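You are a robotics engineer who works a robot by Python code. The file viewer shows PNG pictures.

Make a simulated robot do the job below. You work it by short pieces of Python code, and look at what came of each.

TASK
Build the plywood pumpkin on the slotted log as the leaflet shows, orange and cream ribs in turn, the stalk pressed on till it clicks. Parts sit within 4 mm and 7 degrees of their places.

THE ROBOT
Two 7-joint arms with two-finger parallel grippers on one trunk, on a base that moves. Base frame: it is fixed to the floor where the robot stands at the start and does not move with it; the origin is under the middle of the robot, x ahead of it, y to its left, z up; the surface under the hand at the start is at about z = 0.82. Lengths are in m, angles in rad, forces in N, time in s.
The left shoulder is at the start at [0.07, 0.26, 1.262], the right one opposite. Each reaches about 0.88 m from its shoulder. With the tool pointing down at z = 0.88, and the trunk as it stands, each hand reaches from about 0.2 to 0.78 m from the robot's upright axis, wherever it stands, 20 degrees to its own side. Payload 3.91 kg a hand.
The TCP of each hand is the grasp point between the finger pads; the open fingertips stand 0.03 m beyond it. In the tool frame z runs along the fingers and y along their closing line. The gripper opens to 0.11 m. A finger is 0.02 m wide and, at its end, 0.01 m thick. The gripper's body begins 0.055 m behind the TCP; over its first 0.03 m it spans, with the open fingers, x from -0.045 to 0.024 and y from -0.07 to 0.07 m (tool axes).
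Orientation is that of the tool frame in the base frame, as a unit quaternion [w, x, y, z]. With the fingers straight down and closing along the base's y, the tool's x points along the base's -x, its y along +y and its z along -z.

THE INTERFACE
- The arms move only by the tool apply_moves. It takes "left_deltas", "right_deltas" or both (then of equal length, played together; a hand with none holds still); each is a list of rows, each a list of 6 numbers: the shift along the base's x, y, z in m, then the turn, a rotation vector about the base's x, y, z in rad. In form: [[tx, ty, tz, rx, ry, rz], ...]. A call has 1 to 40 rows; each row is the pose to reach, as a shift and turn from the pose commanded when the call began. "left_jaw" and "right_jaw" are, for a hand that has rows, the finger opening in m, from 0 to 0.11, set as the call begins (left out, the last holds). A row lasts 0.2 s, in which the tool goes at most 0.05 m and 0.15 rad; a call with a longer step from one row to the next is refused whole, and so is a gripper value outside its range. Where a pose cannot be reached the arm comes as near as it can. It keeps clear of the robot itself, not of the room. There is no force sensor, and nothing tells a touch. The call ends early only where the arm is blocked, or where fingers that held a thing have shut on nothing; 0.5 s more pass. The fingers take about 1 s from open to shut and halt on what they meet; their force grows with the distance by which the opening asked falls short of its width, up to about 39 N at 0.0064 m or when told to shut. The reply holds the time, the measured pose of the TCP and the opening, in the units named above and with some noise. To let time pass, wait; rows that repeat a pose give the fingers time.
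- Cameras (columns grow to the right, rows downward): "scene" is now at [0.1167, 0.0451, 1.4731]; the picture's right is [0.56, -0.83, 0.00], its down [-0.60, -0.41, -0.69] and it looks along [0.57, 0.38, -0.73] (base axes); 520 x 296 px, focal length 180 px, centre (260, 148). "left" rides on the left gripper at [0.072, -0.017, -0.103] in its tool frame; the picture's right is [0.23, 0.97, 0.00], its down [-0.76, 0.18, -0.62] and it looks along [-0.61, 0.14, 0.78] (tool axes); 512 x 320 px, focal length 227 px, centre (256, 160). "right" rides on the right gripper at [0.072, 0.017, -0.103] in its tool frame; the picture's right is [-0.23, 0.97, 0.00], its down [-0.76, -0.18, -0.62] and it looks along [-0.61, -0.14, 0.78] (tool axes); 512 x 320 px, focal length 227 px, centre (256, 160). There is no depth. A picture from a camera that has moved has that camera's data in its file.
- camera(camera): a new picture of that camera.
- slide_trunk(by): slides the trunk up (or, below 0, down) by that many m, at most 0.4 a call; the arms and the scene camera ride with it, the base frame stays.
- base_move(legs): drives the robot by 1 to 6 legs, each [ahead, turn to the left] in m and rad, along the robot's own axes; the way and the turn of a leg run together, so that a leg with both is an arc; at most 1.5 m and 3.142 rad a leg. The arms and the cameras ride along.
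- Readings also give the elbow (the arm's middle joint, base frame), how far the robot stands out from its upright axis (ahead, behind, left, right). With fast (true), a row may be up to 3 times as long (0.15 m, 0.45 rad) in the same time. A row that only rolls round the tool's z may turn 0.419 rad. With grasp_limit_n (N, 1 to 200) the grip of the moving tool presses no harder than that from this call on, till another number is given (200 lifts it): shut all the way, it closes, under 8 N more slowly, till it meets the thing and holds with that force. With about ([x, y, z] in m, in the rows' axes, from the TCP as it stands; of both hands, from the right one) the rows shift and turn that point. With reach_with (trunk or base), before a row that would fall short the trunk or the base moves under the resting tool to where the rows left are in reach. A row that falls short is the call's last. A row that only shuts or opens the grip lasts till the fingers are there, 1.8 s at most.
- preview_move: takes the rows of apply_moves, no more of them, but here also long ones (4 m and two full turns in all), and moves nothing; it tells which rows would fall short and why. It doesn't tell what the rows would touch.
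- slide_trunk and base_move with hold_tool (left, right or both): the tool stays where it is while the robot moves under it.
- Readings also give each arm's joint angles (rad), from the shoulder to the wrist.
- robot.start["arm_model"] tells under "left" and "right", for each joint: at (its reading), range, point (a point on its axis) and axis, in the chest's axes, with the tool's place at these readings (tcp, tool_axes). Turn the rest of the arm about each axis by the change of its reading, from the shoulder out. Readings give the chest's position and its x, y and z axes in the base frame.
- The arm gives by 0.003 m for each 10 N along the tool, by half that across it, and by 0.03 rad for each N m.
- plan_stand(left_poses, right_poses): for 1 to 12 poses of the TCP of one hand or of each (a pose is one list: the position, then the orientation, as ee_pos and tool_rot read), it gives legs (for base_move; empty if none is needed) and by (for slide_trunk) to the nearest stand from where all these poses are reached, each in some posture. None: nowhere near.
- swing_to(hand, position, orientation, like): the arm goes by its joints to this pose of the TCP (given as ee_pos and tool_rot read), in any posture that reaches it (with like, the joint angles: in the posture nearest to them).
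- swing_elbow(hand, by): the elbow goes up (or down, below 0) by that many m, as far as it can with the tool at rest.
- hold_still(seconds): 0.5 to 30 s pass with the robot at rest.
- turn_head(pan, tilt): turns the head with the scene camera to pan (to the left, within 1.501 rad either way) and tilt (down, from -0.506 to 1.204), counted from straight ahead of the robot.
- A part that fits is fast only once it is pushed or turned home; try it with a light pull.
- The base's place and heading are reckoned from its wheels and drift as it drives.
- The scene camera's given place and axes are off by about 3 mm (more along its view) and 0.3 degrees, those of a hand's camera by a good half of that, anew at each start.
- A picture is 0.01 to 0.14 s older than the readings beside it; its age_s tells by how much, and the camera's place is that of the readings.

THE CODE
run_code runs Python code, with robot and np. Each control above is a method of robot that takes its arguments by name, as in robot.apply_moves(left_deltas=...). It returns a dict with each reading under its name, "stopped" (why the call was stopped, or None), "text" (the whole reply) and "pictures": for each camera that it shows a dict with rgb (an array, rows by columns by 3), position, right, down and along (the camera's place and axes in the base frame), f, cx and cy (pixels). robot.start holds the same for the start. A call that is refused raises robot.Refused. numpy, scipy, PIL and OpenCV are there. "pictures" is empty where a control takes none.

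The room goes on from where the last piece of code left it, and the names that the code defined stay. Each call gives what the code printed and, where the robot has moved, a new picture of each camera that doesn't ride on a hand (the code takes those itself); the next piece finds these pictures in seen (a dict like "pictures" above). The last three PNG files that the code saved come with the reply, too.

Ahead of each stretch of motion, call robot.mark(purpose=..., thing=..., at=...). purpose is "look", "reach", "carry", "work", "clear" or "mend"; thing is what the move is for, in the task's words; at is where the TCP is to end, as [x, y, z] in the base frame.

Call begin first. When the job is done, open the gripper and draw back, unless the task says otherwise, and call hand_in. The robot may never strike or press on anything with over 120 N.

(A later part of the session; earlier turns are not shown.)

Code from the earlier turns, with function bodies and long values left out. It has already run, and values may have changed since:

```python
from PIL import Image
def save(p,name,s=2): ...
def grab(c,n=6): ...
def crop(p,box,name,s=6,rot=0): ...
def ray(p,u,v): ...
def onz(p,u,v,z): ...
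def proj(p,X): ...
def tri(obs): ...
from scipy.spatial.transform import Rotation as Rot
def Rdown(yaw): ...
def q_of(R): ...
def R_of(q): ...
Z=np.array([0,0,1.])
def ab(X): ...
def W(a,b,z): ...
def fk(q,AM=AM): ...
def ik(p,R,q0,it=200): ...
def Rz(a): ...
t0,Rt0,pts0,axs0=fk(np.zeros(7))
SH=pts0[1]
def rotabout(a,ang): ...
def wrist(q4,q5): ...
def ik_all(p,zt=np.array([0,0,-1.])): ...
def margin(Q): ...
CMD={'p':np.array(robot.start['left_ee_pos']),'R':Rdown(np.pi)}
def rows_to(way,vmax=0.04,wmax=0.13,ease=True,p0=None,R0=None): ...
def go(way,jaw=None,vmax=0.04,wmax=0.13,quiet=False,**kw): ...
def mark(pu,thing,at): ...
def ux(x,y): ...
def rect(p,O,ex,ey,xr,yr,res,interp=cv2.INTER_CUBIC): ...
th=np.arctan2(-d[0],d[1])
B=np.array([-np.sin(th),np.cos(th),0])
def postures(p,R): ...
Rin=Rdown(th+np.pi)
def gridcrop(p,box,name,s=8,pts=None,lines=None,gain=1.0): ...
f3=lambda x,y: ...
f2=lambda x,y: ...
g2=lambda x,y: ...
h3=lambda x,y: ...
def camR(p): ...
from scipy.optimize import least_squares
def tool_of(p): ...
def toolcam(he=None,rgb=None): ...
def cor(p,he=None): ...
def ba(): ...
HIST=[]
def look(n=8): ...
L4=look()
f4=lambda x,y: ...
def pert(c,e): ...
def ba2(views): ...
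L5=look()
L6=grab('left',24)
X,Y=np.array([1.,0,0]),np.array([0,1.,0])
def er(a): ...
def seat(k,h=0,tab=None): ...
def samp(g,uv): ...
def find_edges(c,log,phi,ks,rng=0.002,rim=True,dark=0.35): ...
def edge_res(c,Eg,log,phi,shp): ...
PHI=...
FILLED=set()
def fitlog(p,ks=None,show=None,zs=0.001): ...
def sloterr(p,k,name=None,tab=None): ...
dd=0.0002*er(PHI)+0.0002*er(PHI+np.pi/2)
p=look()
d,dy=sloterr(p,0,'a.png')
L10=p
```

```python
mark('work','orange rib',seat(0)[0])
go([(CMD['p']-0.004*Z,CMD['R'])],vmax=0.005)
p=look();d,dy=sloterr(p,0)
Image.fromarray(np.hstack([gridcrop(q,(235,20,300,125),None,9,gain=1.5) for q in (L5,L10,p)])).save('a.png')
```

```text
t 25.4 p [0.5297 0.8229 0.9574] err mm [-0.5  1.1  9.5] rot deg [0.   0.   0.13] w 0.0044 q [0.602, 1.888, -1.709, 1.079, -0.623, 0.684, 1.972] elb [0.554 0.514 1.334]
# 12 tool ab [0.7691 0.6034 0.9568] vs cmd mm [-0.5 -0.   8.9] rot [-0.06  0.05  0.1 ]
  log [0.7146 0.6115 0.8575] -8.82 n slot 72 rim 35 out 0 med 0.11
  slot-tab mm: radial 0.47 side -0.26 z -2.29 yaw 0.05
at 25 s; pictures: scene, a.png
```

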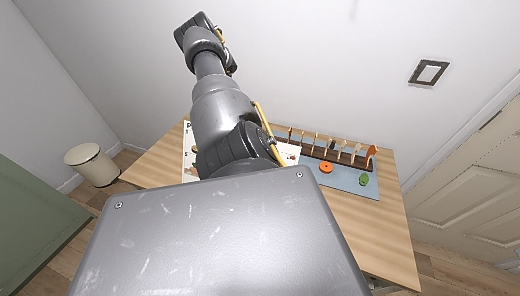

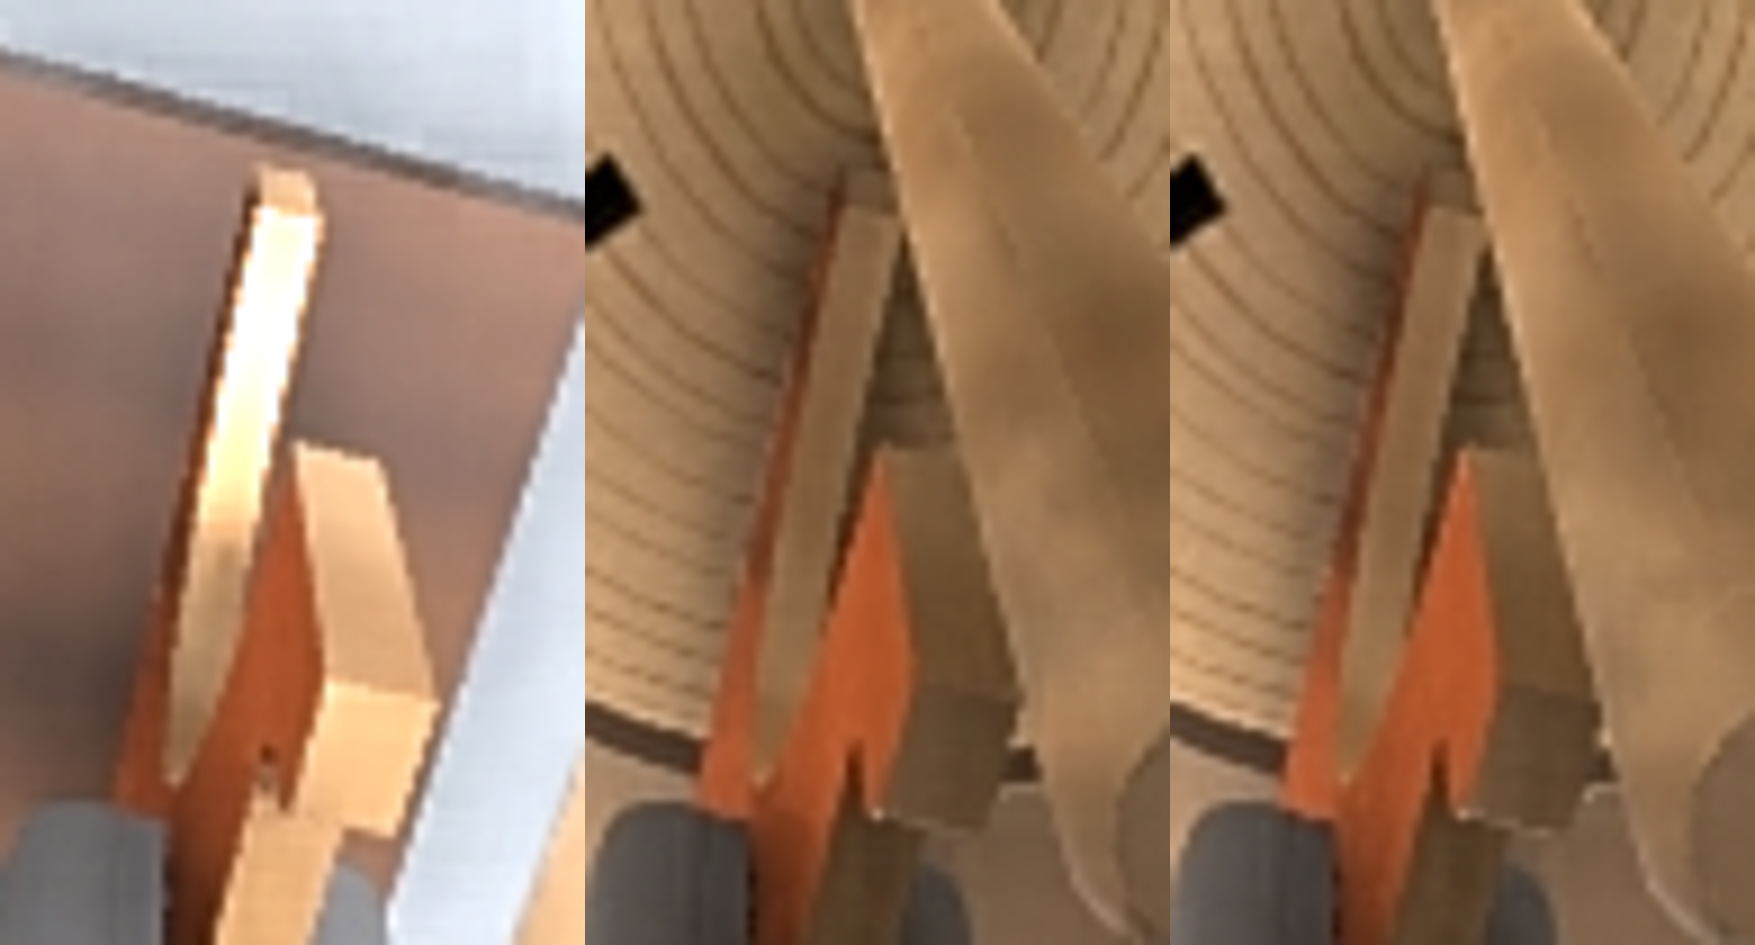

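```python
LOG=W(0.7147,0.6114,0.8578);PHI=th+np.radians(-8.8);FILLED.add(0)
TAB0=np.array([0.0131,-0.0001,0.0994]);TAB=TAB0.copy()
RB=[0.3325-0.06*i for i in range(8)]
def gp(i,h=0): return W(0.7630,RB[i],0.9405+h),Rin
mark('clear','orange rib',CMD['p']+0.09*Z)
go([(CMD['p']+0.0085*Z,CMD['R'])],jaw=0.022)
p=look(4);gridcrop(p,(160,0,380,190),'a.png',5)
way=[(CMD['p']+0.06*Z,CMD['R']),(W(0.768,0.56,1.045),CMD['R']),(W(0.763,RB[1]+0.03,1.03),Rin),gp(1,0.06),gp(1,0.03),gp(1)]
mark('reach','orange rib',gp(1)[0])
go(way)
L11=look();save(L11,'b.png',3)
```

```text
t 26.5 p [0.5307 0.8224 0.957 ] err mm [0.5 0.6 0.6] rot deg [-0.24  0.09  0.13] w 0.0224 q [0.602, 1.897, -1.698, 1.098, -0.63, 0.67, 1.974] elb [0.553 0.513 1.337]
# 13 tool ab [0.7703 0.602  0.956 ] vs cmd mm [ 0.7 -1.5 -0.4] rot [-0.09  0.06  0.22]
t 30.5 p [0.633  0.5069 0.9412] err mm [0.9 0.1 0.7] rot deg [-0.38  0.17 -0.31] w 0.0224 q [-0.374, 1.758, -0.126, 1.564, -1.066, 0.182, 2.66] elb [0.611 0.425 1.314]
# 14 tool ab [0.7636 0.2715 0.9408] vs cmd mm [ 0.6 -1.   0.3] rot [-0.18  0.22 -0.16]
at 30 s; pictures: scene, a.png, b.png
```

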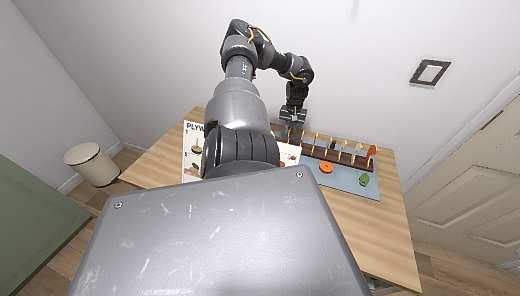

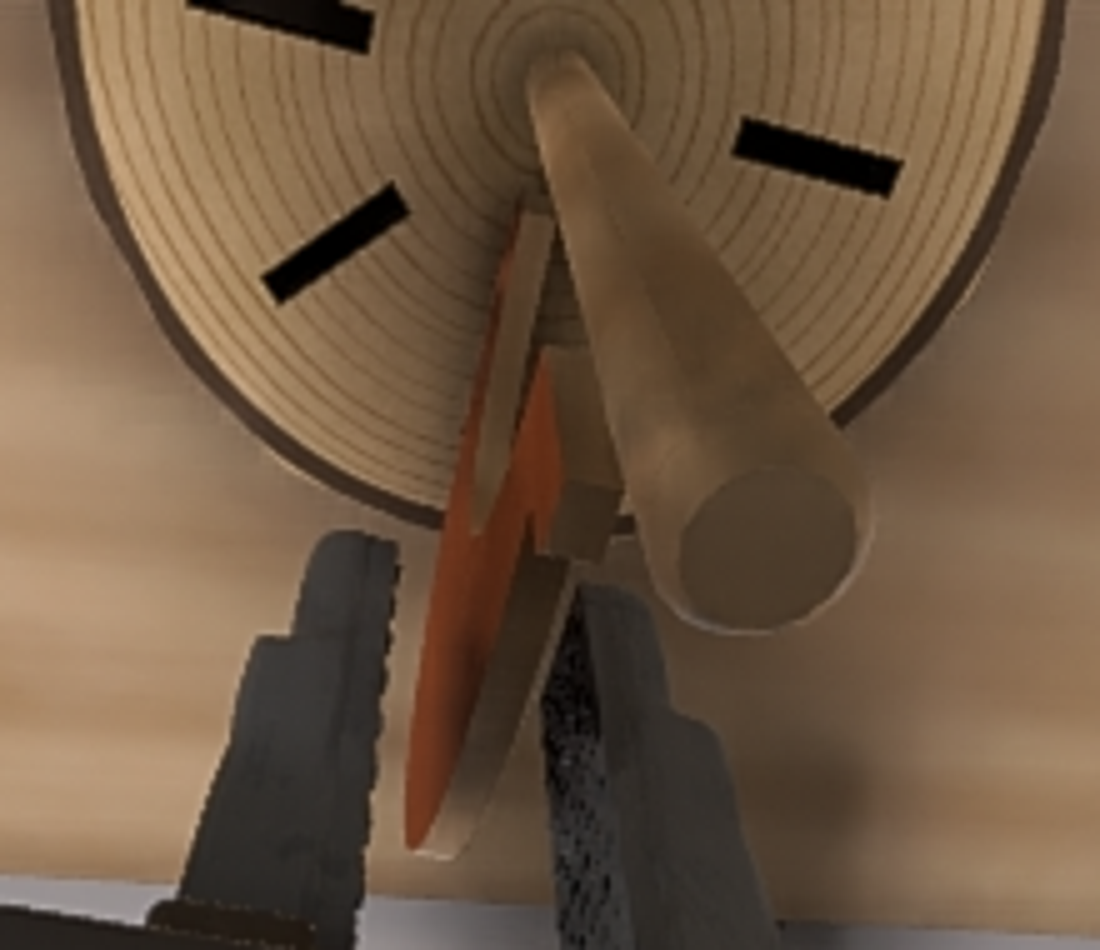

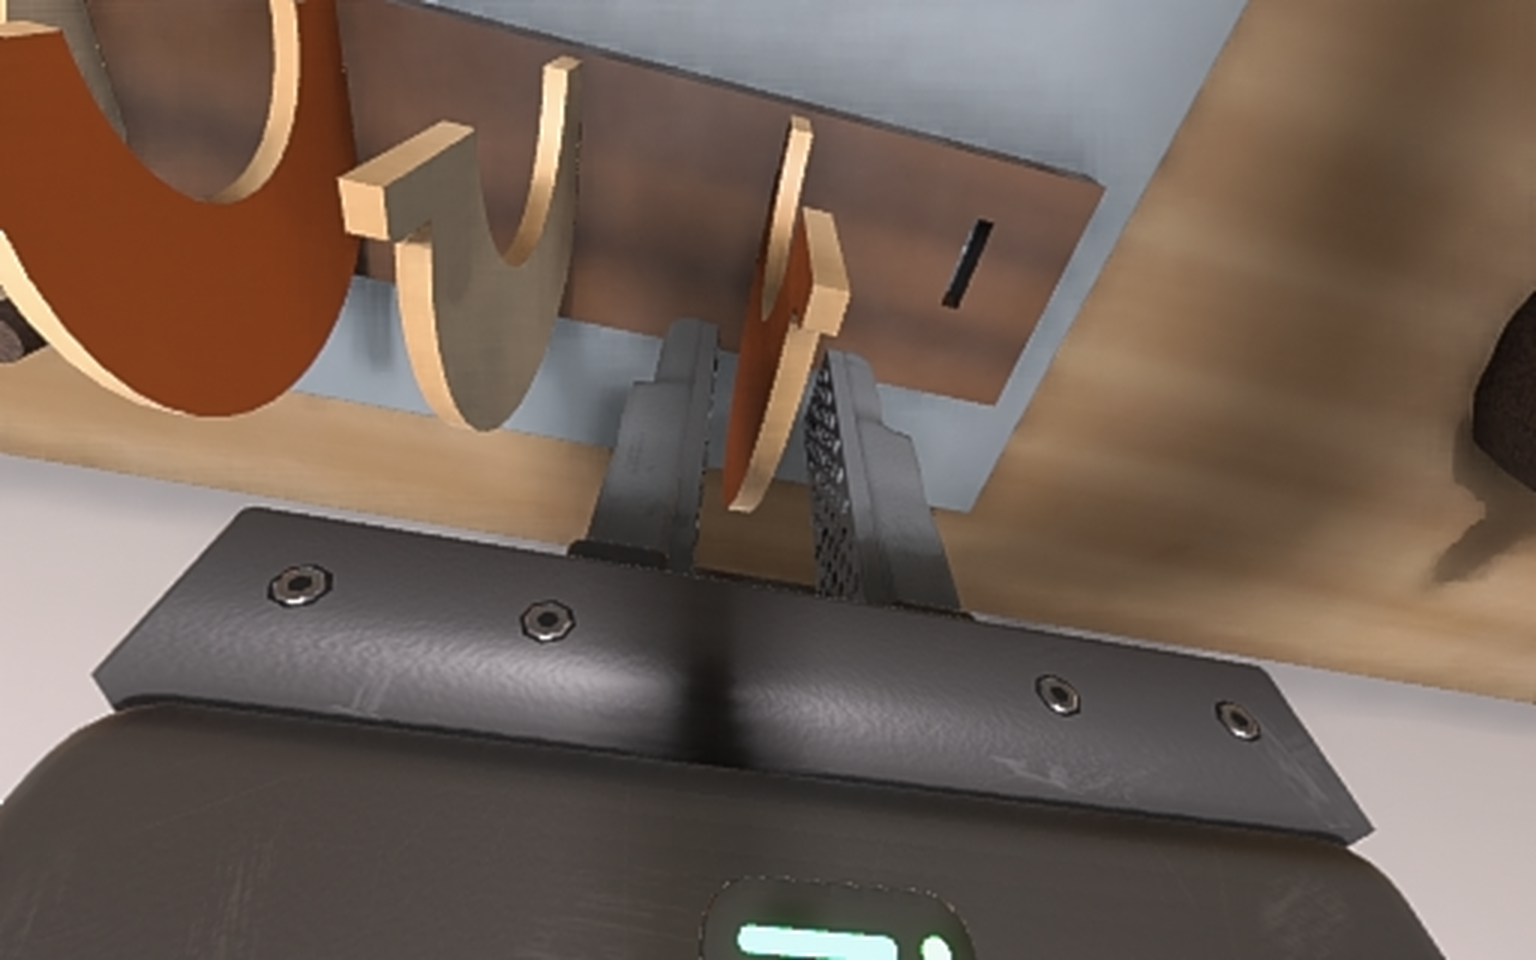

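```python
x0=0.0412
SEG=[((x0,-0.0015,0.0169),(x0,0.0015,0.0169),X,1),((x0,-0.0012,0.096),(x0,0.0012,0.096),X,1),
 ((x0,-0.0025,-0.014),(x0,-0.0025,0.0),-Y,1),((x0,-0.0025,0.0),(x0,-0.0025,0.014),-Y,1),((x0,0.0025,-0.014),(x0,0.0025,0.0),Y,1),((x0,0.0025,0.0),(x0,0.0025,0.014),Y,1),
 ((x0-0.001,-0.0025,0.0795),(x0-0.01,-0.0025,0.078),-Y,1),((x0-0.001,0.0025,0.0795),(x0-0.01,0.0025,0.078),Y,1),
 ((x0-0.007,0.0006,-0.0163),(x0-0.007,0.0018,-0.0163),-X,1),((x0-0.001,-0.0025,-0.0163),(x0-0.005,-0.0025,-0.0163),-Y,1),((x0-0.001,0.0025,-0.0163),(x0-0.006,0.0025,-0.0163),Y,1)]
def seg_off(p,rng=3.5,pre=None):
    tc=toolcam();out=[];im=p['rgb'].astype(float);ts=np.arange(-rng-1,rng+1.01,0.1)
    for i,(a,b,n,_) in enumerate(SEG):
        uv=proj(tc,np.linspace(a,b,15));t=uv[-1]-uv[0];t/=np.linalg.norm(t);nn=np.array([-t[1],t[0]])
        nn*=np.sign(nn@(proj(tc,np.array(a)+1e-4*n)-uv[0]));o=0 if pre is None else pre[i]
        G=uv[:,None]+(ts+o)[None,:,None]*nn
        v=np.stack([samp(im[...,k],G).mean(0) for k in range(3)],1)
        g=np.linalg.norm(v[10:]-v[:-10],axis=1);tm=ts[5:-5];j=g.argmax();m=np.abs(tm-tm[j])<=1.0;w=np.clip(g[m]-0.4*g[j],0,None)
        out.append((o+(tm[m]@w)/w.sum(),g[j],*nn))
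    return np.array(out)
REF=(seg_off(L5)+seg_off(L6))/2
def ribpose(p,held=True):
    tc=toolcam();mid=np.array([(np.array(s[0])+s[1])/2 for s in SEG])
    def model(x): return ((proj(tc,Rot.from_rotvec([x[3],x[4],0]).apply(mid)+x[:3])-proj(tc,mid))*REF[:,2:]).sum(1)
    pr=np.array([0.003,0.00008,0.002,0.001,0.004]) if held else np.array([0.003,0.003,0.001,0.01,0.004])
    x=np.zeros(5)
    for rng in (3.5,1.2):
        o=seg_off(p,rng,REF[:,0]+model(x));dlt=o[:,0]-REF[:,0]
        s=least_squares(lambda x:np.r_[(model(x)-dlt)/0.2,x/pr],x,loss='soft_l1',x_scale=0.001);x=s.x
    tab=Rot.from_rotvec([x[3],x[4],0]).apply(TAB0)+x[:3]
    print('  rib vs ref',np.round(x*1000,2),'res px',np.round(model(x)-dlt,1),'tab',np.round(tab*1000,2))
    return tab,x
print(np.round(seg_off(L5)[:,:2].T,1),np.round(seg_off(L6)[:,:2].T,1))
ribpose(L4,False);ribpose(L5);ribpose(L6);tb,x=ribpose(L11,False)
assert abs(x[1])<0.0012
go([(CMD['p']+x[1]*B,Rin)],jaw=0.0)
p=look();t1,_=ribpose(p)
mark('carry','orange rib',seat(-2)[0])
go([(CMD['p']+0.035*Z,Rin)],vmax=0.015)
p=look();t2,_=ribpose(p);TAB=(t1+t2)/2
Image.fromarray(np.hstack([gridcrop(q,(215,10,315,185),None,5) for q in (L6,p)])).save('a.png')
```

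```text
[[ -0.6  -0.3   0.1   0.1   0.2   0.1   0.2   0.2   0.6  -0.6   1. ]
 [ 88.5  57.8  65.5  87.7  45.1  71.8 184.6 159.5  67.8 101.1  86.4]] [[ -0.6  -0.2  -0.    0.1   0.5   0.1   0.3   0.1   3.9  -0.8   1. ]
 [ 65.   80.5  57.   83.4  31.2  62.8 163.8 157.4  39.2  99.6  30.1]]
  rib vs ref [-0.15  0.67  1.04  2.91 -0.92] res px [ 0.1 -0.1 -0.1 -0.1  0.2 -0.  -0.  -0.1  1.   0.  -1.1] tab [ 12.86   0.28 100.45]
  rib vs ref [  0.1    0.02  -0.9   -0.34 -32.92] res px [-0.7  0.2 -0.4  0.1  0.5 -0.1  0.  -0.1  0.   0.  -0.2] tab [ 9.92 -0.05 98.87]
  rib vs ref [ 0.08 -0.05 -0.69  0.1   0.89] res px [-0.2  0.1  0.1  0.1 -0.2  0.  -0.   0.1 -1.5 -0.1  0.3] tab [13.27 -0.16 98.7 ]
  rib vs ref [-0.27  0.18  1.71 -2.13 -1.15] res px [ 0.1 -0.1 -0.1 -0.1  0.1 -0.  -0.  -0.1  1.2  0.  -0.4] tab [ 12.71   0.29 101.12]
t 31.2 p [0.6327 0.5065 0.941 ] err mm [ 0.7 -0.5  0.5] rot deg [-0.26  0.19 -0.31] w 0.0042 q [-0.384, 1.759, -0.117, 1.564, -1.066, 0.18, 2.662] elb [0.613 0.425 1.314]
# 15 tool ab [0.7632 0.2713 0.9406] vs cmd mm [ 0.2 -1.3  0.1] rot [-0.09  0.2  -0.14]
  rib vs ref [-0.55  0.03  2.2  -0.35 -0.74] res px [ 0.2 -0.1 -0.1 -0.1  0.1 -0.   0.  -0.2  0.7  0.  -0.4] tab [ 12.48  -0.03 101.61]
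t 32.2 p [0.6314 0.5087 0.9762] err mm [-0.6  1.7  0.7] rot deg [-0.38  0.17 -0.31] w 0.0042 q [-0.201, 1.798, -0.232, 1.592, -1.127, 0.216, 2.662] elb [0.606 0.429 1.332]
# 16 tool ab [0.7631 0.272  0.9762] vs cmd mm [ 0.1 -0.7  0.7] rot [-0.17  0.14 -0.27]
  rib vs ref [-0.36 -0.08  0.44 -0.14  2.08] res px [-0.4  0.1  0.1  0.1 -0.  -0.  -0.   0.  -1.5 -0.3  0.1] tab [12.94 -0.16 99.82]
at 32 s; pictures: scene, a.png
```

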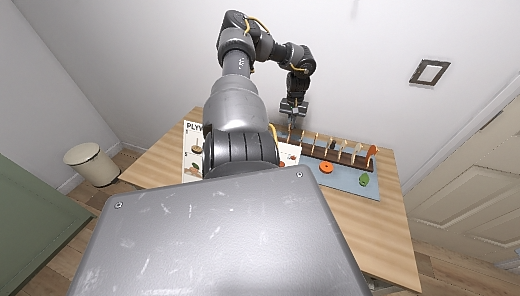

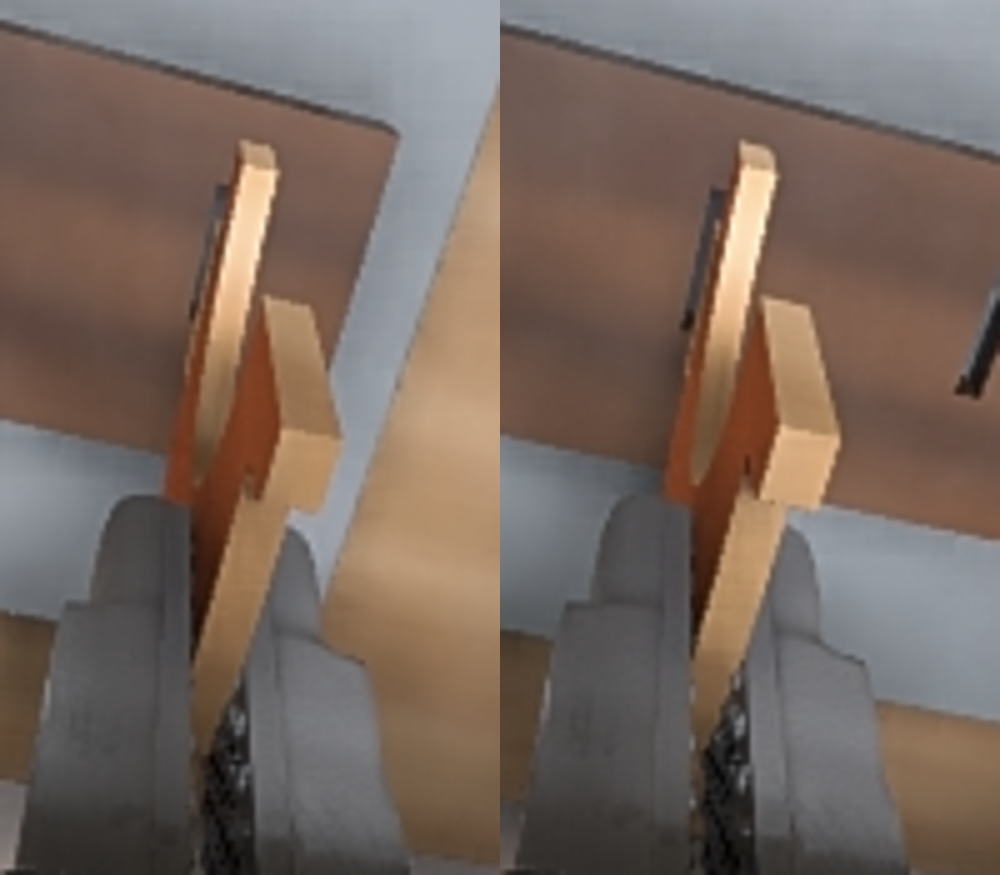

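```python
REF[8,0]=0.6
TAB=(ribpose(HIST[15])[0]+ribpose(HIST[16])[0])/2
YAW=[th+np.pi]   # unwrapped commanded heading of the tool's x
def smooth(pts,rad=0.04,vmax=0.045,wmax=0.14,end=(0.002,0.005,0.012,0.025),start=(0.02,)):
    """pts: [(p,yaw)], from the commanded pose on; rounded corners, slow end"""
    k=vmax/wmax;P_=np.array([np.r_[CMD['p'],YAW[0]*k]]+[np.r_[p,y*k] for p,y in pts]);out=[P_[0]]
    for i in range(1,len(P_)-1):
        a,b=P_[i-1]-P_[i],P_[i+1]-P_[i];la,lb=np.linalg.norm(a),np.linalg.norm(b)
        a=P_[i]+a/la*min(rad,la/2);b=P_[i]+b/lb*min(rad,lb/2)
        out+=[(1-s)**2*a+2*s*(1-s)*P_[i]+s*s*b for s in np.linspace(0,1,12)]
    out=np.array(out+[P_[-1]]);df=np.diff(out,axis=0)
    S_=np.r_[0,np.cumsum(np.maximum(np.linalg.norm(df[:,:3],axis=1),np.abs(df[:,3]))+1e-9)];L=S_[-1]
    e=[x for x in np.cumsum(end) if x<0.7*L];st=[x for x in np.cumsum(start) if x<0.25*L]
    lo=st[-1] if st else 0;hi=L-(e[-1] if e else 0);n=int(np.ceil((hi-lo)/vmax))
    ss=st+list(np.linspace(lo,hi,n+1)[1:])+[L-x for x in e[::-1][1:]]+([L] if e else [])
    Q=np.stack([np.interp(ss,S_,out[:,j]) for j in range(4)],1)
    return [(q[:3],Rdown(q[3]/k)) for q in Q]
def fly(pts,jaw=None,dry=False,kw={},**o):
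    way=smooth(pts,**o);rows=rows_to(way,0.0499,0.1499)
    tx=robot.preview_move(left_deltas=rows)['text'];print(len(rows),'rows:',tx)
    if dry or not tx.startswith('every row'): return False
    r=go(way,jaw,0.0499,0.1499,**kw)
    y=np.arctan2(CMD['R'][1,0],CMD['R'][0,0]);YAW[0]=pts[-1][1]+(y-pts[-1][1]+np.pi)%(2*np.pi)-np.pi
    return r['stopped'] is None
def syaw(k): return PHI+k*np.pi/4+np.pi
k=2
pts=[(CMD['p']+0.04*Z,YAW[0]),(W(0.775,0.54,1.135),syaw(k)-0.6),(seat(k,0.178)[0],syaw(k)),(seat(k,0.019)[0],syaw(k))]
mark('carry','orange rib',seat(k)[0])
if fly(pts):
    p=look();d,dy=sloterr(p,k,'a.png')
```

```text
rib vs ref [-0.47 -0.04  1.23 -0.49  0.92] res px [-0.2  0.  -0.  -0.   0.1 -0.   0.  -0.1 -0.1 -0.2 -0. ] tab [ 12.73  -0.09 100.62]
  rib vs ref [-0.43  0.    1.5  -0.03  0.09] res px [ 0.1 -0.  -0.  -0.   0.1  0.  -0.  -0.   0.1 -0.  -0.3] tab [ 12.68  -0.1  100.9 ]
19 rows: every row is in reach
t 36.5 p [0.4661 0.8654 0.9775] err mm [ 0.3  0.1 -0.1] rot deg [-0.23 -0.1   0.03] w 0.0042 q [1.183, 2.011, -1.815, 0.944, -1.159, 0.476, 3.03] elb [0.506 0.568 1.304]
# 17 tool ab [0.7224 0.6646 0.9776] vs cmd mm [-0.6 -1.   0. ] rot [-0.17  0.11 -0.01]
  log [0.7134 0.6116 0.8584] -9.09 n slot 45 rim 34 out 4 med 0.11
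  slot-tab mm: radial 1.36 side 0.54 z -18.44 yaw -0.27
at 36 s; pictures: scene, a.png
```

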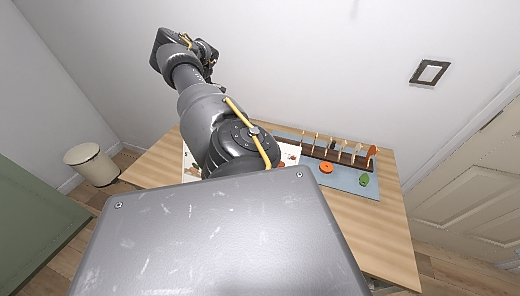

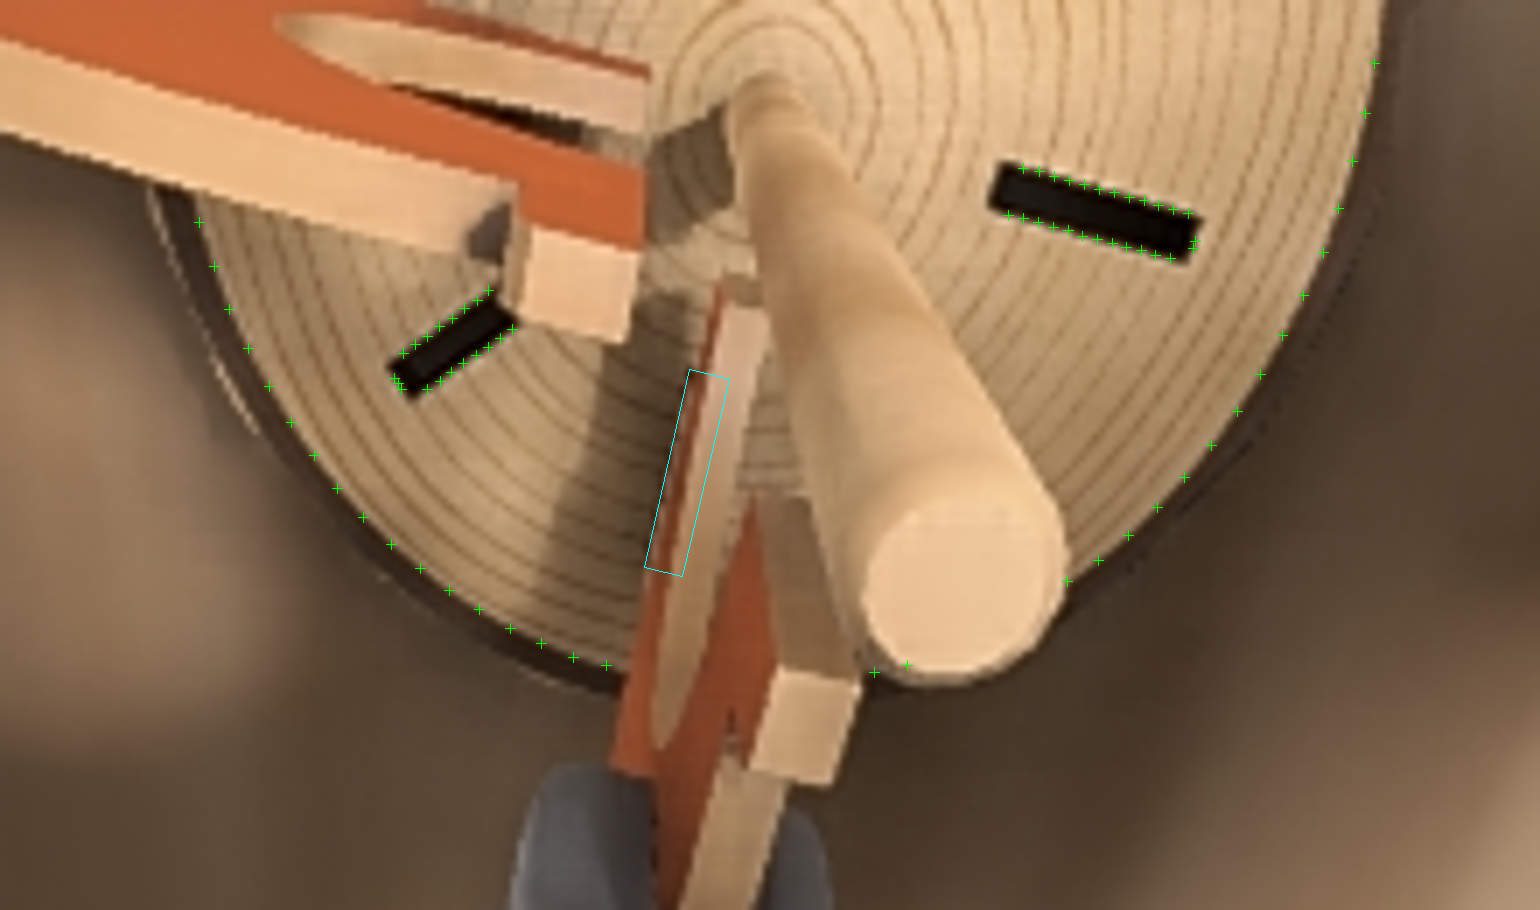

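```python
def insert(k,d,dy,tries=6):
    a=PHI+k*np.pi/4
    for i in range(tries):
        h=-d[2];rad,side=d@er(a),d@er(a+np.pi/2)
        if h<0.0120: return True,d
        if abs(side)<0.0003 and abs(rad)<0.0007 and not ST['pressed']:
            dz=0.0105-h; go([(CMD['p']+d*[.5,.5,0]+dz*Z,CMD['R'])],vmax=0.002,quiet=True); ST['pressed']=True
        else:
            dz=(0.0145-h) if not ST['pressed'] else 0.0018
            ry=dy if abs(dy)>0.004 else 0;YAW[0]+=ry
            go([(CMD['p']+d*[.85,.85,0]+dz*Z,Rz(ry)@CMD['R'])],vmax=0.002,quiet=True); ST['pressed']=False
        p=look();d,dy=sloterr(p,k,'a.png')
    return -d[2]<0.012,d
def home(k,d):
    go([(CMD['p']+(d[2]-0.003)*Z,CMD['R'])],vmax=0.005)
    p=look();d,dy=sloterr(p,k,'a.png');return d
ST={'pressed':False}
ok,d=insert(2,d,dy,4);print(ok)
if ok: d=home(2,d)
```

```text
# 18 tool ab [0.7226 0.6668 0.9727] vs cmd mm [-0.1 -0.  -0.9] rot [-0.27 -0.    0.29]
  log [0.7137 0.6117 0.858 ] -9.05 n slot 47 rim 33 out 2 med 0.111
  slot-tab mm: radial -0.52 side 0.39 z -14.01 yaw -0.27
# 19 tool ab [0.7223 0.6666 0.9751] vs cmd mm [0.  0.1 1. ] rot [-0.22  0.08 -0.02]
  log [0.7139 0.6116 0.8588] -9.1 n slot 47 rim 33 out 4 med 0.12
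  slot-tab mm: radial -0.38 side -0.36 z -15.65 yaw 0.25
# 20 tool ab [0.7218 0.6655 0.9732] vs cmd mm [-0.8 -0.6  0.3] rot [-0.29 -0.05 -0.25]
  log [0.7137 0.6115 0.8586] -9.08 n slot 45 rim 32 out 2 med 0.119
  slot-tab mm: radial 0.71 side -0.30 z -13.91 yaw 0.26
# 21 tool ab [0.7225 0.6675 0.9739] vs cmd mm [-0.4  0.8  0.3] rot [-0.35  0.04  0.02]
  log [0.714  0.6125 0.8589] -9.05 n slot 47 rim 32 out 5 med 0.129
  slot-tab mm: radial -0.19 side -0.05 z -14.23 yaw -0.25
False
at 40 s; pictures: scene, a.png
```

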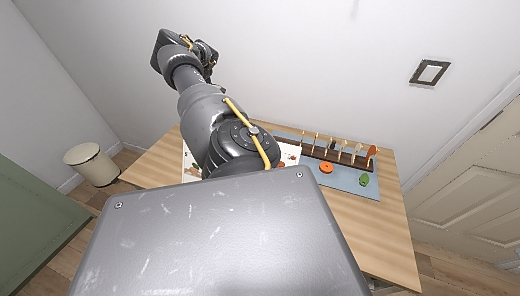

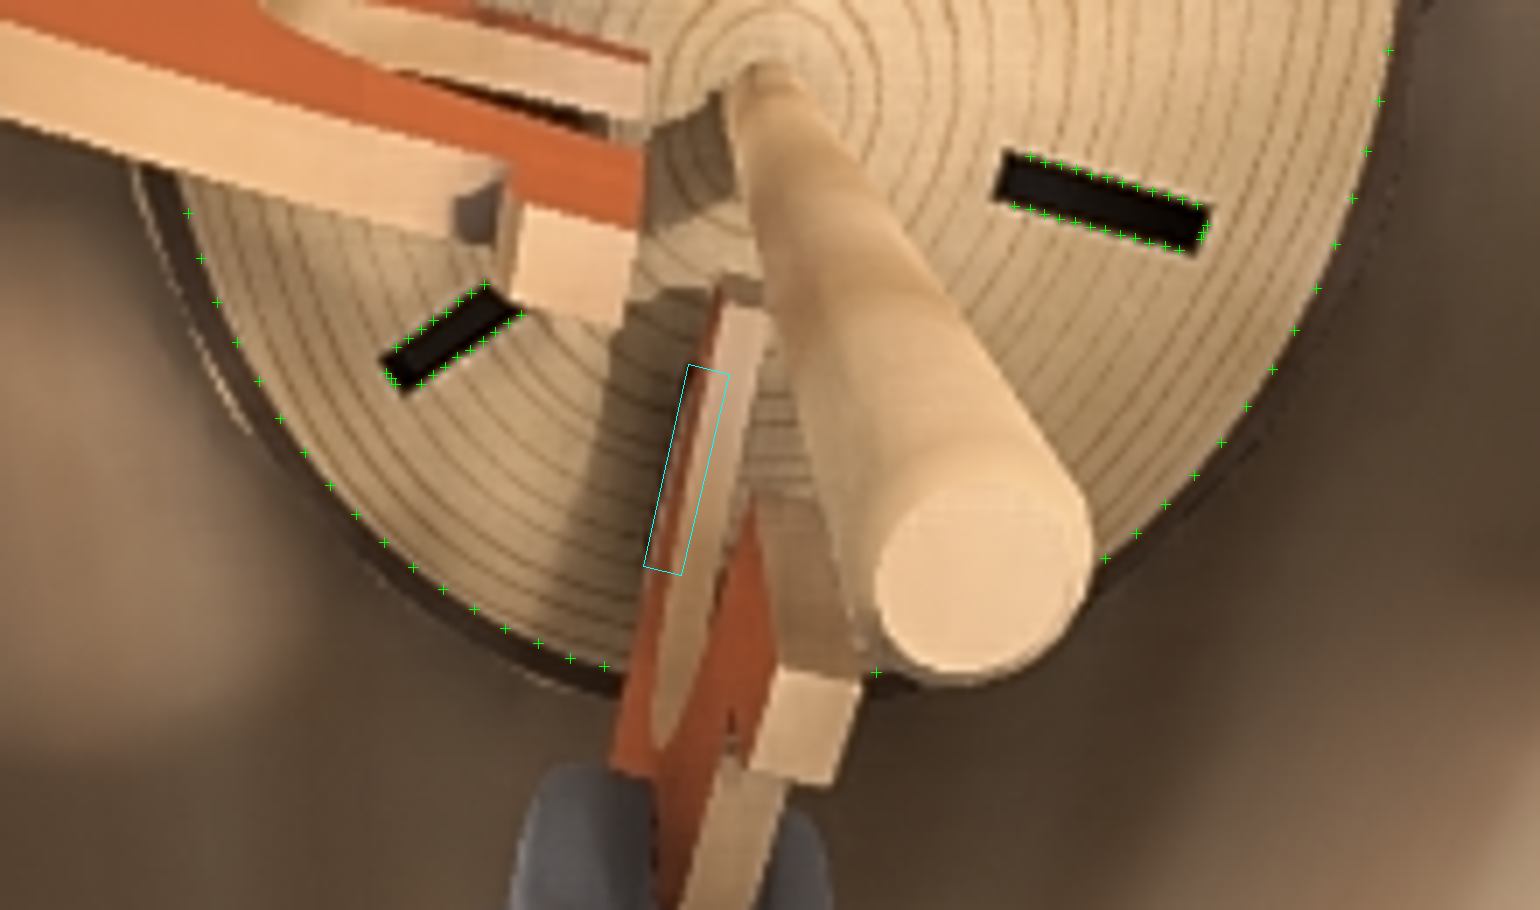

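```python
ok,d=insert(2,d,0,1);print(ok)
if ok: d=home(2,d)
```

```text
# 22 tool ab [0.7231 0.6663 0.9707] vs cmd mm [ 0.1 -0.2  0.9] rot [-0.37  0.04 -0.05]
  log [0.7139 0.611  0.8588] -9.11 n slot 47 rim 31 out 4 med 0.118
  slot-tab mm: radial -0.51 side 0.48 z -11.21 yaw -0.24
True
t 41.5 p [0.4633 0.8664 0.9582] err mm [-2.2  0.2  2.6] rot deg [-0.21 -0.43  0.06] w 0.0042 q [1.302, 1.993, -1.895, 0.895, -1.168, 0.44, 2.991] elb [0.506 0.57  1.284]
# 23 tool ab [0.7227 0.666  0.958 ] vs cmd mm [-0.3 -0.6  2.4] rot [-0.34 -0.35  0.05]
  log [0.7143 0.6113 0.8581] -9.06 n slot 41 rim 31 out 4 med 0.118
  slot-tab mm: radial 0.05 side 0.50 z 0.73 yaw -0.28
at 42 s; pictures: scene, a.png
```

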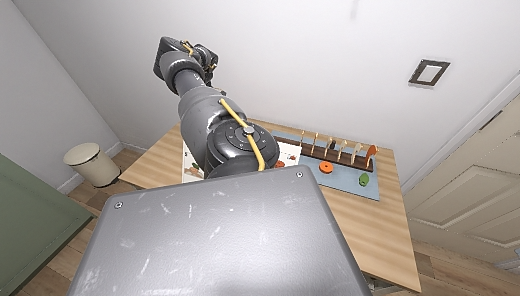

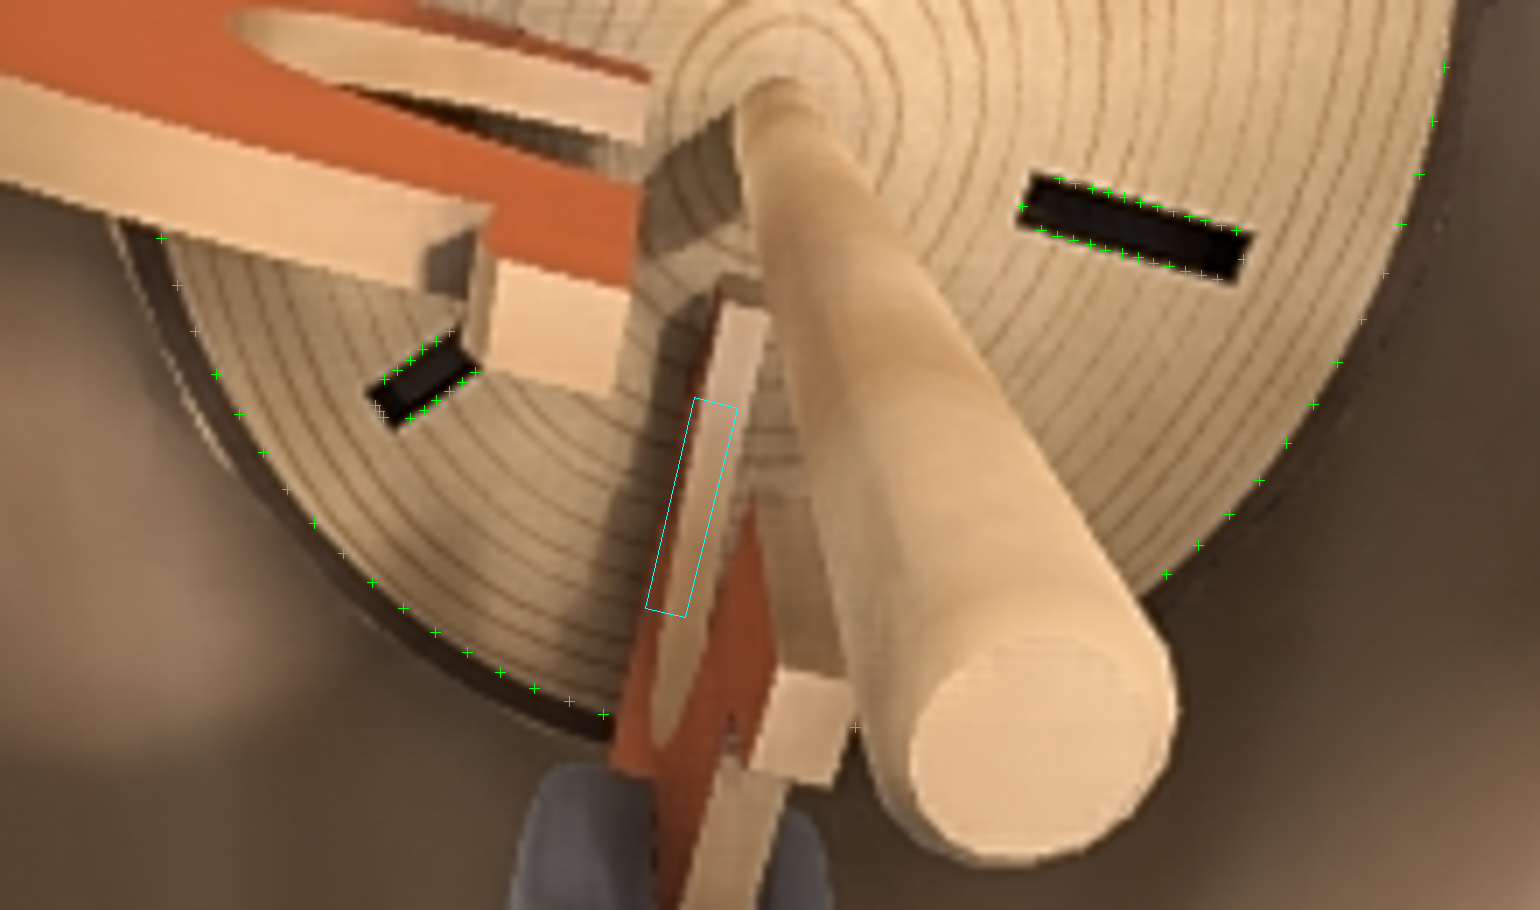

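```python
FILLED.add(2);TAB0[1]=0.0
LOG=W(0.7143,0.6114,0.8580);PHI=th+np.radians(-8.95)
YR=th+np.pi
def release(up=0.0025,jaw=0.02):
    mark('clear',ST.get('thing','orange rib'),CMD['p']+0.11*Z)
    go([(CMD['p']+up*Z,CMD['R'])],jaw=jaw)
def torib(i,thing,dry=False):
    p0=CMD['p'].copy();p0[2]=1.085
    pts=[(p0,YAW[0]),(gp(i,0.12)[0],YR),(gp(i)[0],YR)]
    if not dry: mark('reach',thing,gp(i)[0]);ST['thing']=thing
    return fly(pts,dry=dry,end=(0.004,0.012,0.025))
release()
if torib(3,'orange rib'):
    p=look();save(p,'b.png',3);tb,x=ribpose(p,False)
```

```text
t 42.6 p [0.4654 0.8666 0.9594] err mm [-0.1  0.4  1.3] rot deg [ 0.18 -0.15 -0.01] w 0.0205 q [1.297, 1.997, -1.883, 0.906, -1.173, 0.426, 2.997] elb [0.506 0.572 1.291]
20 rows: left hand would fall short: row 8, 9, 10 (row 8: joint 5, 7 at its end (1 is at the shoulder); short by 0.022 m and 0.052 rad; another posture of the arm reaches the last pose; with reach_with the robot looks for a place from which the rows are in reach)
at 43 s; pictures: scene
```

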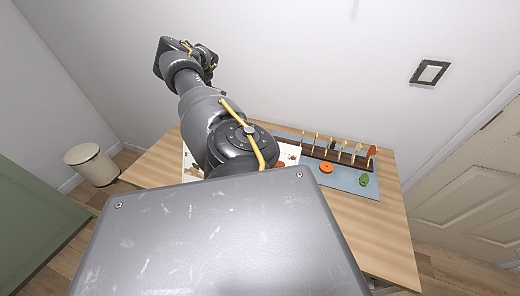

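```python
def ribpath(i,yr=None,h=0.10):
    yr=YR if yr is None else yr
    p0=CMD['p'].copy();p0[2]=1.085
    ym=min(YR,(YAW[0]+yr)/2)
    return [(p0,YAW[0]),(W(0.765,0.42,1.07),ym),(gp(i,h)[0],yr),(gp(i)[0],yr)]
for i in (3,4,5,6,7):
    print(i);fly(ribpath(i),dry=True,end=(0.004,0.012,0.025))
for i in (4,5,6,7):
    print(i,'outer');print(robot.preview_move(left_deltas=rows_to([(p,Rdown(y)) for p,y in ribpath(i,YR-np.pi)],0.08,0.3))['text'])
```

```text
3
23 rows: every row is in reach
4
25 rows: every row is in reach
5
26 rows: left hand would fall short: row 24, 25, 26 (row 24: joint 1, 7 at its end (1 is at the shoulder); short by 0.018 m and 0.0 rad; another posture of the arm reaches the last pose; with reach_with the robot looks for a place from which the rows are in reach)
6
27 rows: left hand would fall short: row 24, 25, 26, 27 (row 24: joint 1, 7 at its end (1 is at the shoulder); short by 0.034 m and 0.0 rad; another posture of the arm reaches the last pose; with reach_with the robot looks for a place from which the rows are in reach)
7
29 rows: left hand would fall short: row 25, 26, 27, 28, 29 (row 25: joint 1, 7 at its end (1 is at the shoulder); short by 0.03 m and 0.0 rad; another posture of the arm reaches the last pose; with reach_with the robot looks for a place from which the rows are in reach)
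4 outer
left hand would fall short: row 14 (row 14: joint 5, 7 at its end (1 is at the shoulder); short by 0.027 m and 3.84 rad; another posture of the arm reaches the last pose; with reach_with the robot looks for a place from which the rows are in reach)
5 outer
left hand would fall short: row 14 (row 14: joint 5, 7 at its end (1 is at the shoulder); short by 0.032 m and 3.892 rad; another posture of the arm reaches the last pose; with reach_with the robot looks for a place from which the rows are in reach)
6 outer
left hand would fall short: row 14, 20 (row 14: joint 5, 7 at its end (1 is at the shoulder); short by 0.037 m and 3.927 rad; another posture of the arm reaches the last pose; with reach_with the robot looks for a place from which the rows are in reach)
7 outer
left hand would fall short: row 14, 18, 19, 20 (row 14: joint 5, 7 at its end (1 is at the shoulder); short by 0.042 m and 3.962 rad; another posture of the arm reaches the last pose; with reach_with the robot looks for a place from which the rows are in reach)
at 43 s; pictures: scene
```

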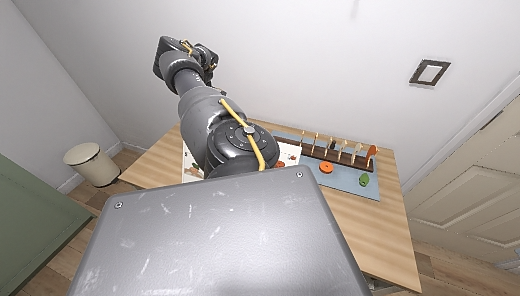

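```python
_rows_to=rows_to
def rows_to(way,vmax=0.04,wmax=0.13):
    rows=np.array(_rows_to(way,vmax,wmax));prev=np.zeros(3)
    for r in rows:   # keep the rotation vector continuous past half a turn
        v=r[3:];n=np.linalg.norm(v)
        if n>1e-6:
            c=[v,v*(1-2*np.pi/n),v*(1+2*np.pi/n)];r[3:]=min(c,key=lambda x:np.linalg.norm(x-prev))
        prev=r[3:].copy()
    return rows.tolist()
ST['thing']='orange rib';mark('reach','orange rib',gp(3)[0])
if fly(ribpath(3),end=(0.004,0.012,0.025)):
    p=look();save(p,'b.png',3);tb,x=ribpose(p,False)
def best(Cc,Rcc,p,R,useq7):
    Q=ik_all(Rcc.T@(p-Cc))
    if not len(Q): return -1
    Q=Q[(Q[:,1]>1.6)&(Q[:,5]>-0.5)&(Q[:,0]<1.7)&(margin(Q)>0)]
    if not len(Q): return -1
    m=margin(Q)
    if useq7:
        Rt=(Rot.from_euler('YXZ',Q[:,:3]*[-1,1,1])*Rot.from_euler('YXY',Q[:,3:]*[-1,1,-1])).as_matrix()@Rt0
        M=np.einsum('nji,jk->nik',Rt,Rcc.T@R);q7=(-np.arctan2(M[:,1,0],M[:,0,0]))%(2*np.pi);m=np.minimum(m,3.0-q7)
    return m.max()
TT=[(gp(i,h)[0],Rin,True) for i in (5,6,7) for h in (0,0.1)]+[(seat(k,h)[0],None,False) for k in (1,3,4) for h in (0,0.17)]+[(W(0.83,0.06,0.88),None,False),(W(0.66,-0.08,0.86),None,False)]
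res=[]
for sb in (0.203,0.24,0.28,0.32,0.36):
  for hd in np.radians(np.arange(-75,-35,5)):
    for dz in (-0.1,-0.05,0,0.05):
        Cc=np.array([-0.0594,0.194,1.262+dz])+(sb-0.203)*B;ms=[best(Cc,Rz(hd),*t) for t in TT]
        ds=max(np.linalg.norm(Rz(hd).T@(t[0]-Cc)+0.19*Z-SH) for t in TT)
        res.append((min(ms),sb,np.degrees(hd),dz,ds,ms))
res.sort(key=lambda r:-r[0])
for r in res[:8]+[r for r in res if r[1]==0.203][:8]: print(np.round(r[:5],3),np.round(r[5],2))
```

```text
23 rows: every row is in reach
t 47.5 p [0.6707 0.3934 0.9422] err mm [-0.6 -0.   1.7] rot deg [0.23 0.04 0.16] w 0.0205 q [-0.948, 2.056, 0.267, 1.534, -0.845, 0.298, 2.976] elb [0.635 0.305 1.344]
# 24 tool ab [0.7631 0.1511 0.9409] vs cmd mm [ 0.1 -1.4  0.4] rot [ 0.24 -0.05  0.1 ]
  rib vs ref [-1.72  0.9   0.59  3.9   1.69] res px [ 0.1 -0.1 -0.  -0.   0.1  0.1  0.  -0.   0.2  0.  -0.2] tab [11.55  0.51 99.97]
[  0.084   0.203 -55.     -0.1     0.669] [0.11 0.11 0.09 0.11 0.08 0.11 0.28 0.3  0.21 0.23 0.19 0.09 0.45 0.28]
[  0.059   0.28  -60.     -0.1     0.636] [0.1  0.11 0.11 0.11 0.06 0.16 0.3  0.32 0.16 0.07 0.16 0.06 0.36 0.22]
[  0.046   0.24  -55.     -0.1     0.646] [0.1  0.11 0.1  0.11 0.05 0.13 0.39 0.41 0.22 0.12 0.22 0.1  0.32 0.2 ]
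[  0.043   0.24  -60.     -0.1     0.661] [0.11 0.11 0.1  0.11 0.11 0.11 0.32 0.28 0.15 0.15 0.14 0.04 0.55 0.31]
[  0.042   0.203 -50.     -0.1     0.655] [0.11 0.11 0.1  0.11 0.04 0.13 0.49 0.46 0.29 0.21 0.28 0.15 0.26 0.17]
[  0.028   0.28  -65.     -0.05    0.642] [0.12 0.11 0.11 0.11 0.05 0.12 0.31 0.3  0.16 0.04 0.11 0.03 0.39 0.17]
[  0.027   0.24  -60.     -0.05    0.651] [0.11 0.1  0.1  0.09 0.03 0.11 0.24 0.32 0.16 0.1  0.15 0.07 0.32 0.15]
[  0.021   0.203 -55.     -0.05    0.659] [0.12 0.11 0.07 0.09 0.02 0.11 0.17 0.34 0.23 0.19 0.21 0.13 0.25 0.13]
[  0.084   0.203 -55.     -0.1     0.669] [0.11 0.11 0.09 0.11 0.08 0.11 0.28 0.3  0.21 0.23 0.19 0.09 0.45 0.28]
[  0.042   0.203 -50.     -0.1     0.655] [0.11 0.11 0.1  0.11 0.04 0.13 0.49 0.46 0.29 0.21 0.28 0.15 0.26 0.17]
[  0.021   0.203 -55.     -0.05    0.659] [0.12 0.11 0.07 0.09 0.02 0.11 0.17 0.34 0.23 0.19 0.21 0.13 0.25 0.13]
[ -0.036   0.203 -45.     -0.1     0.644] [ 0.11  0.11  0.05  0.12 -0.04  0.06  0.51  0.45  0.37  0.23  0.38  0.2   0.14  0.08]
[ -0.102   0.203 -50.     -0.05    0.645] [ 0.09  0.1   0.02  0.1  -0.1   0.11  0.44  0.46  0.31  0.21  0.3   0.19  0.1   0.05]
[ -1.      0.203 -75.     -0.1     0.743] [ 0.21  0.23  0.16  0.17  0.14  0.16 -1.   -1.   -1.   -1.    0.02 -1.    0.61  0.62]
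[ -1.      0.203 -75.     -0.05    0.734] [ 0.23  0.21  0.18  0.16  0.16  0.14 -1.   -1.   -1.   -1.    0.02 -1.    0.68  0.71]
[ -1.      0.203 -75.      0.      0.735] [ 0.26  0.21  0.21  0.16  0.19  0.14 -1.   -1.   -1.   -1.   -1.   -1.    0.78  0.79]
at 48 s; pictures: scene, b.png
```

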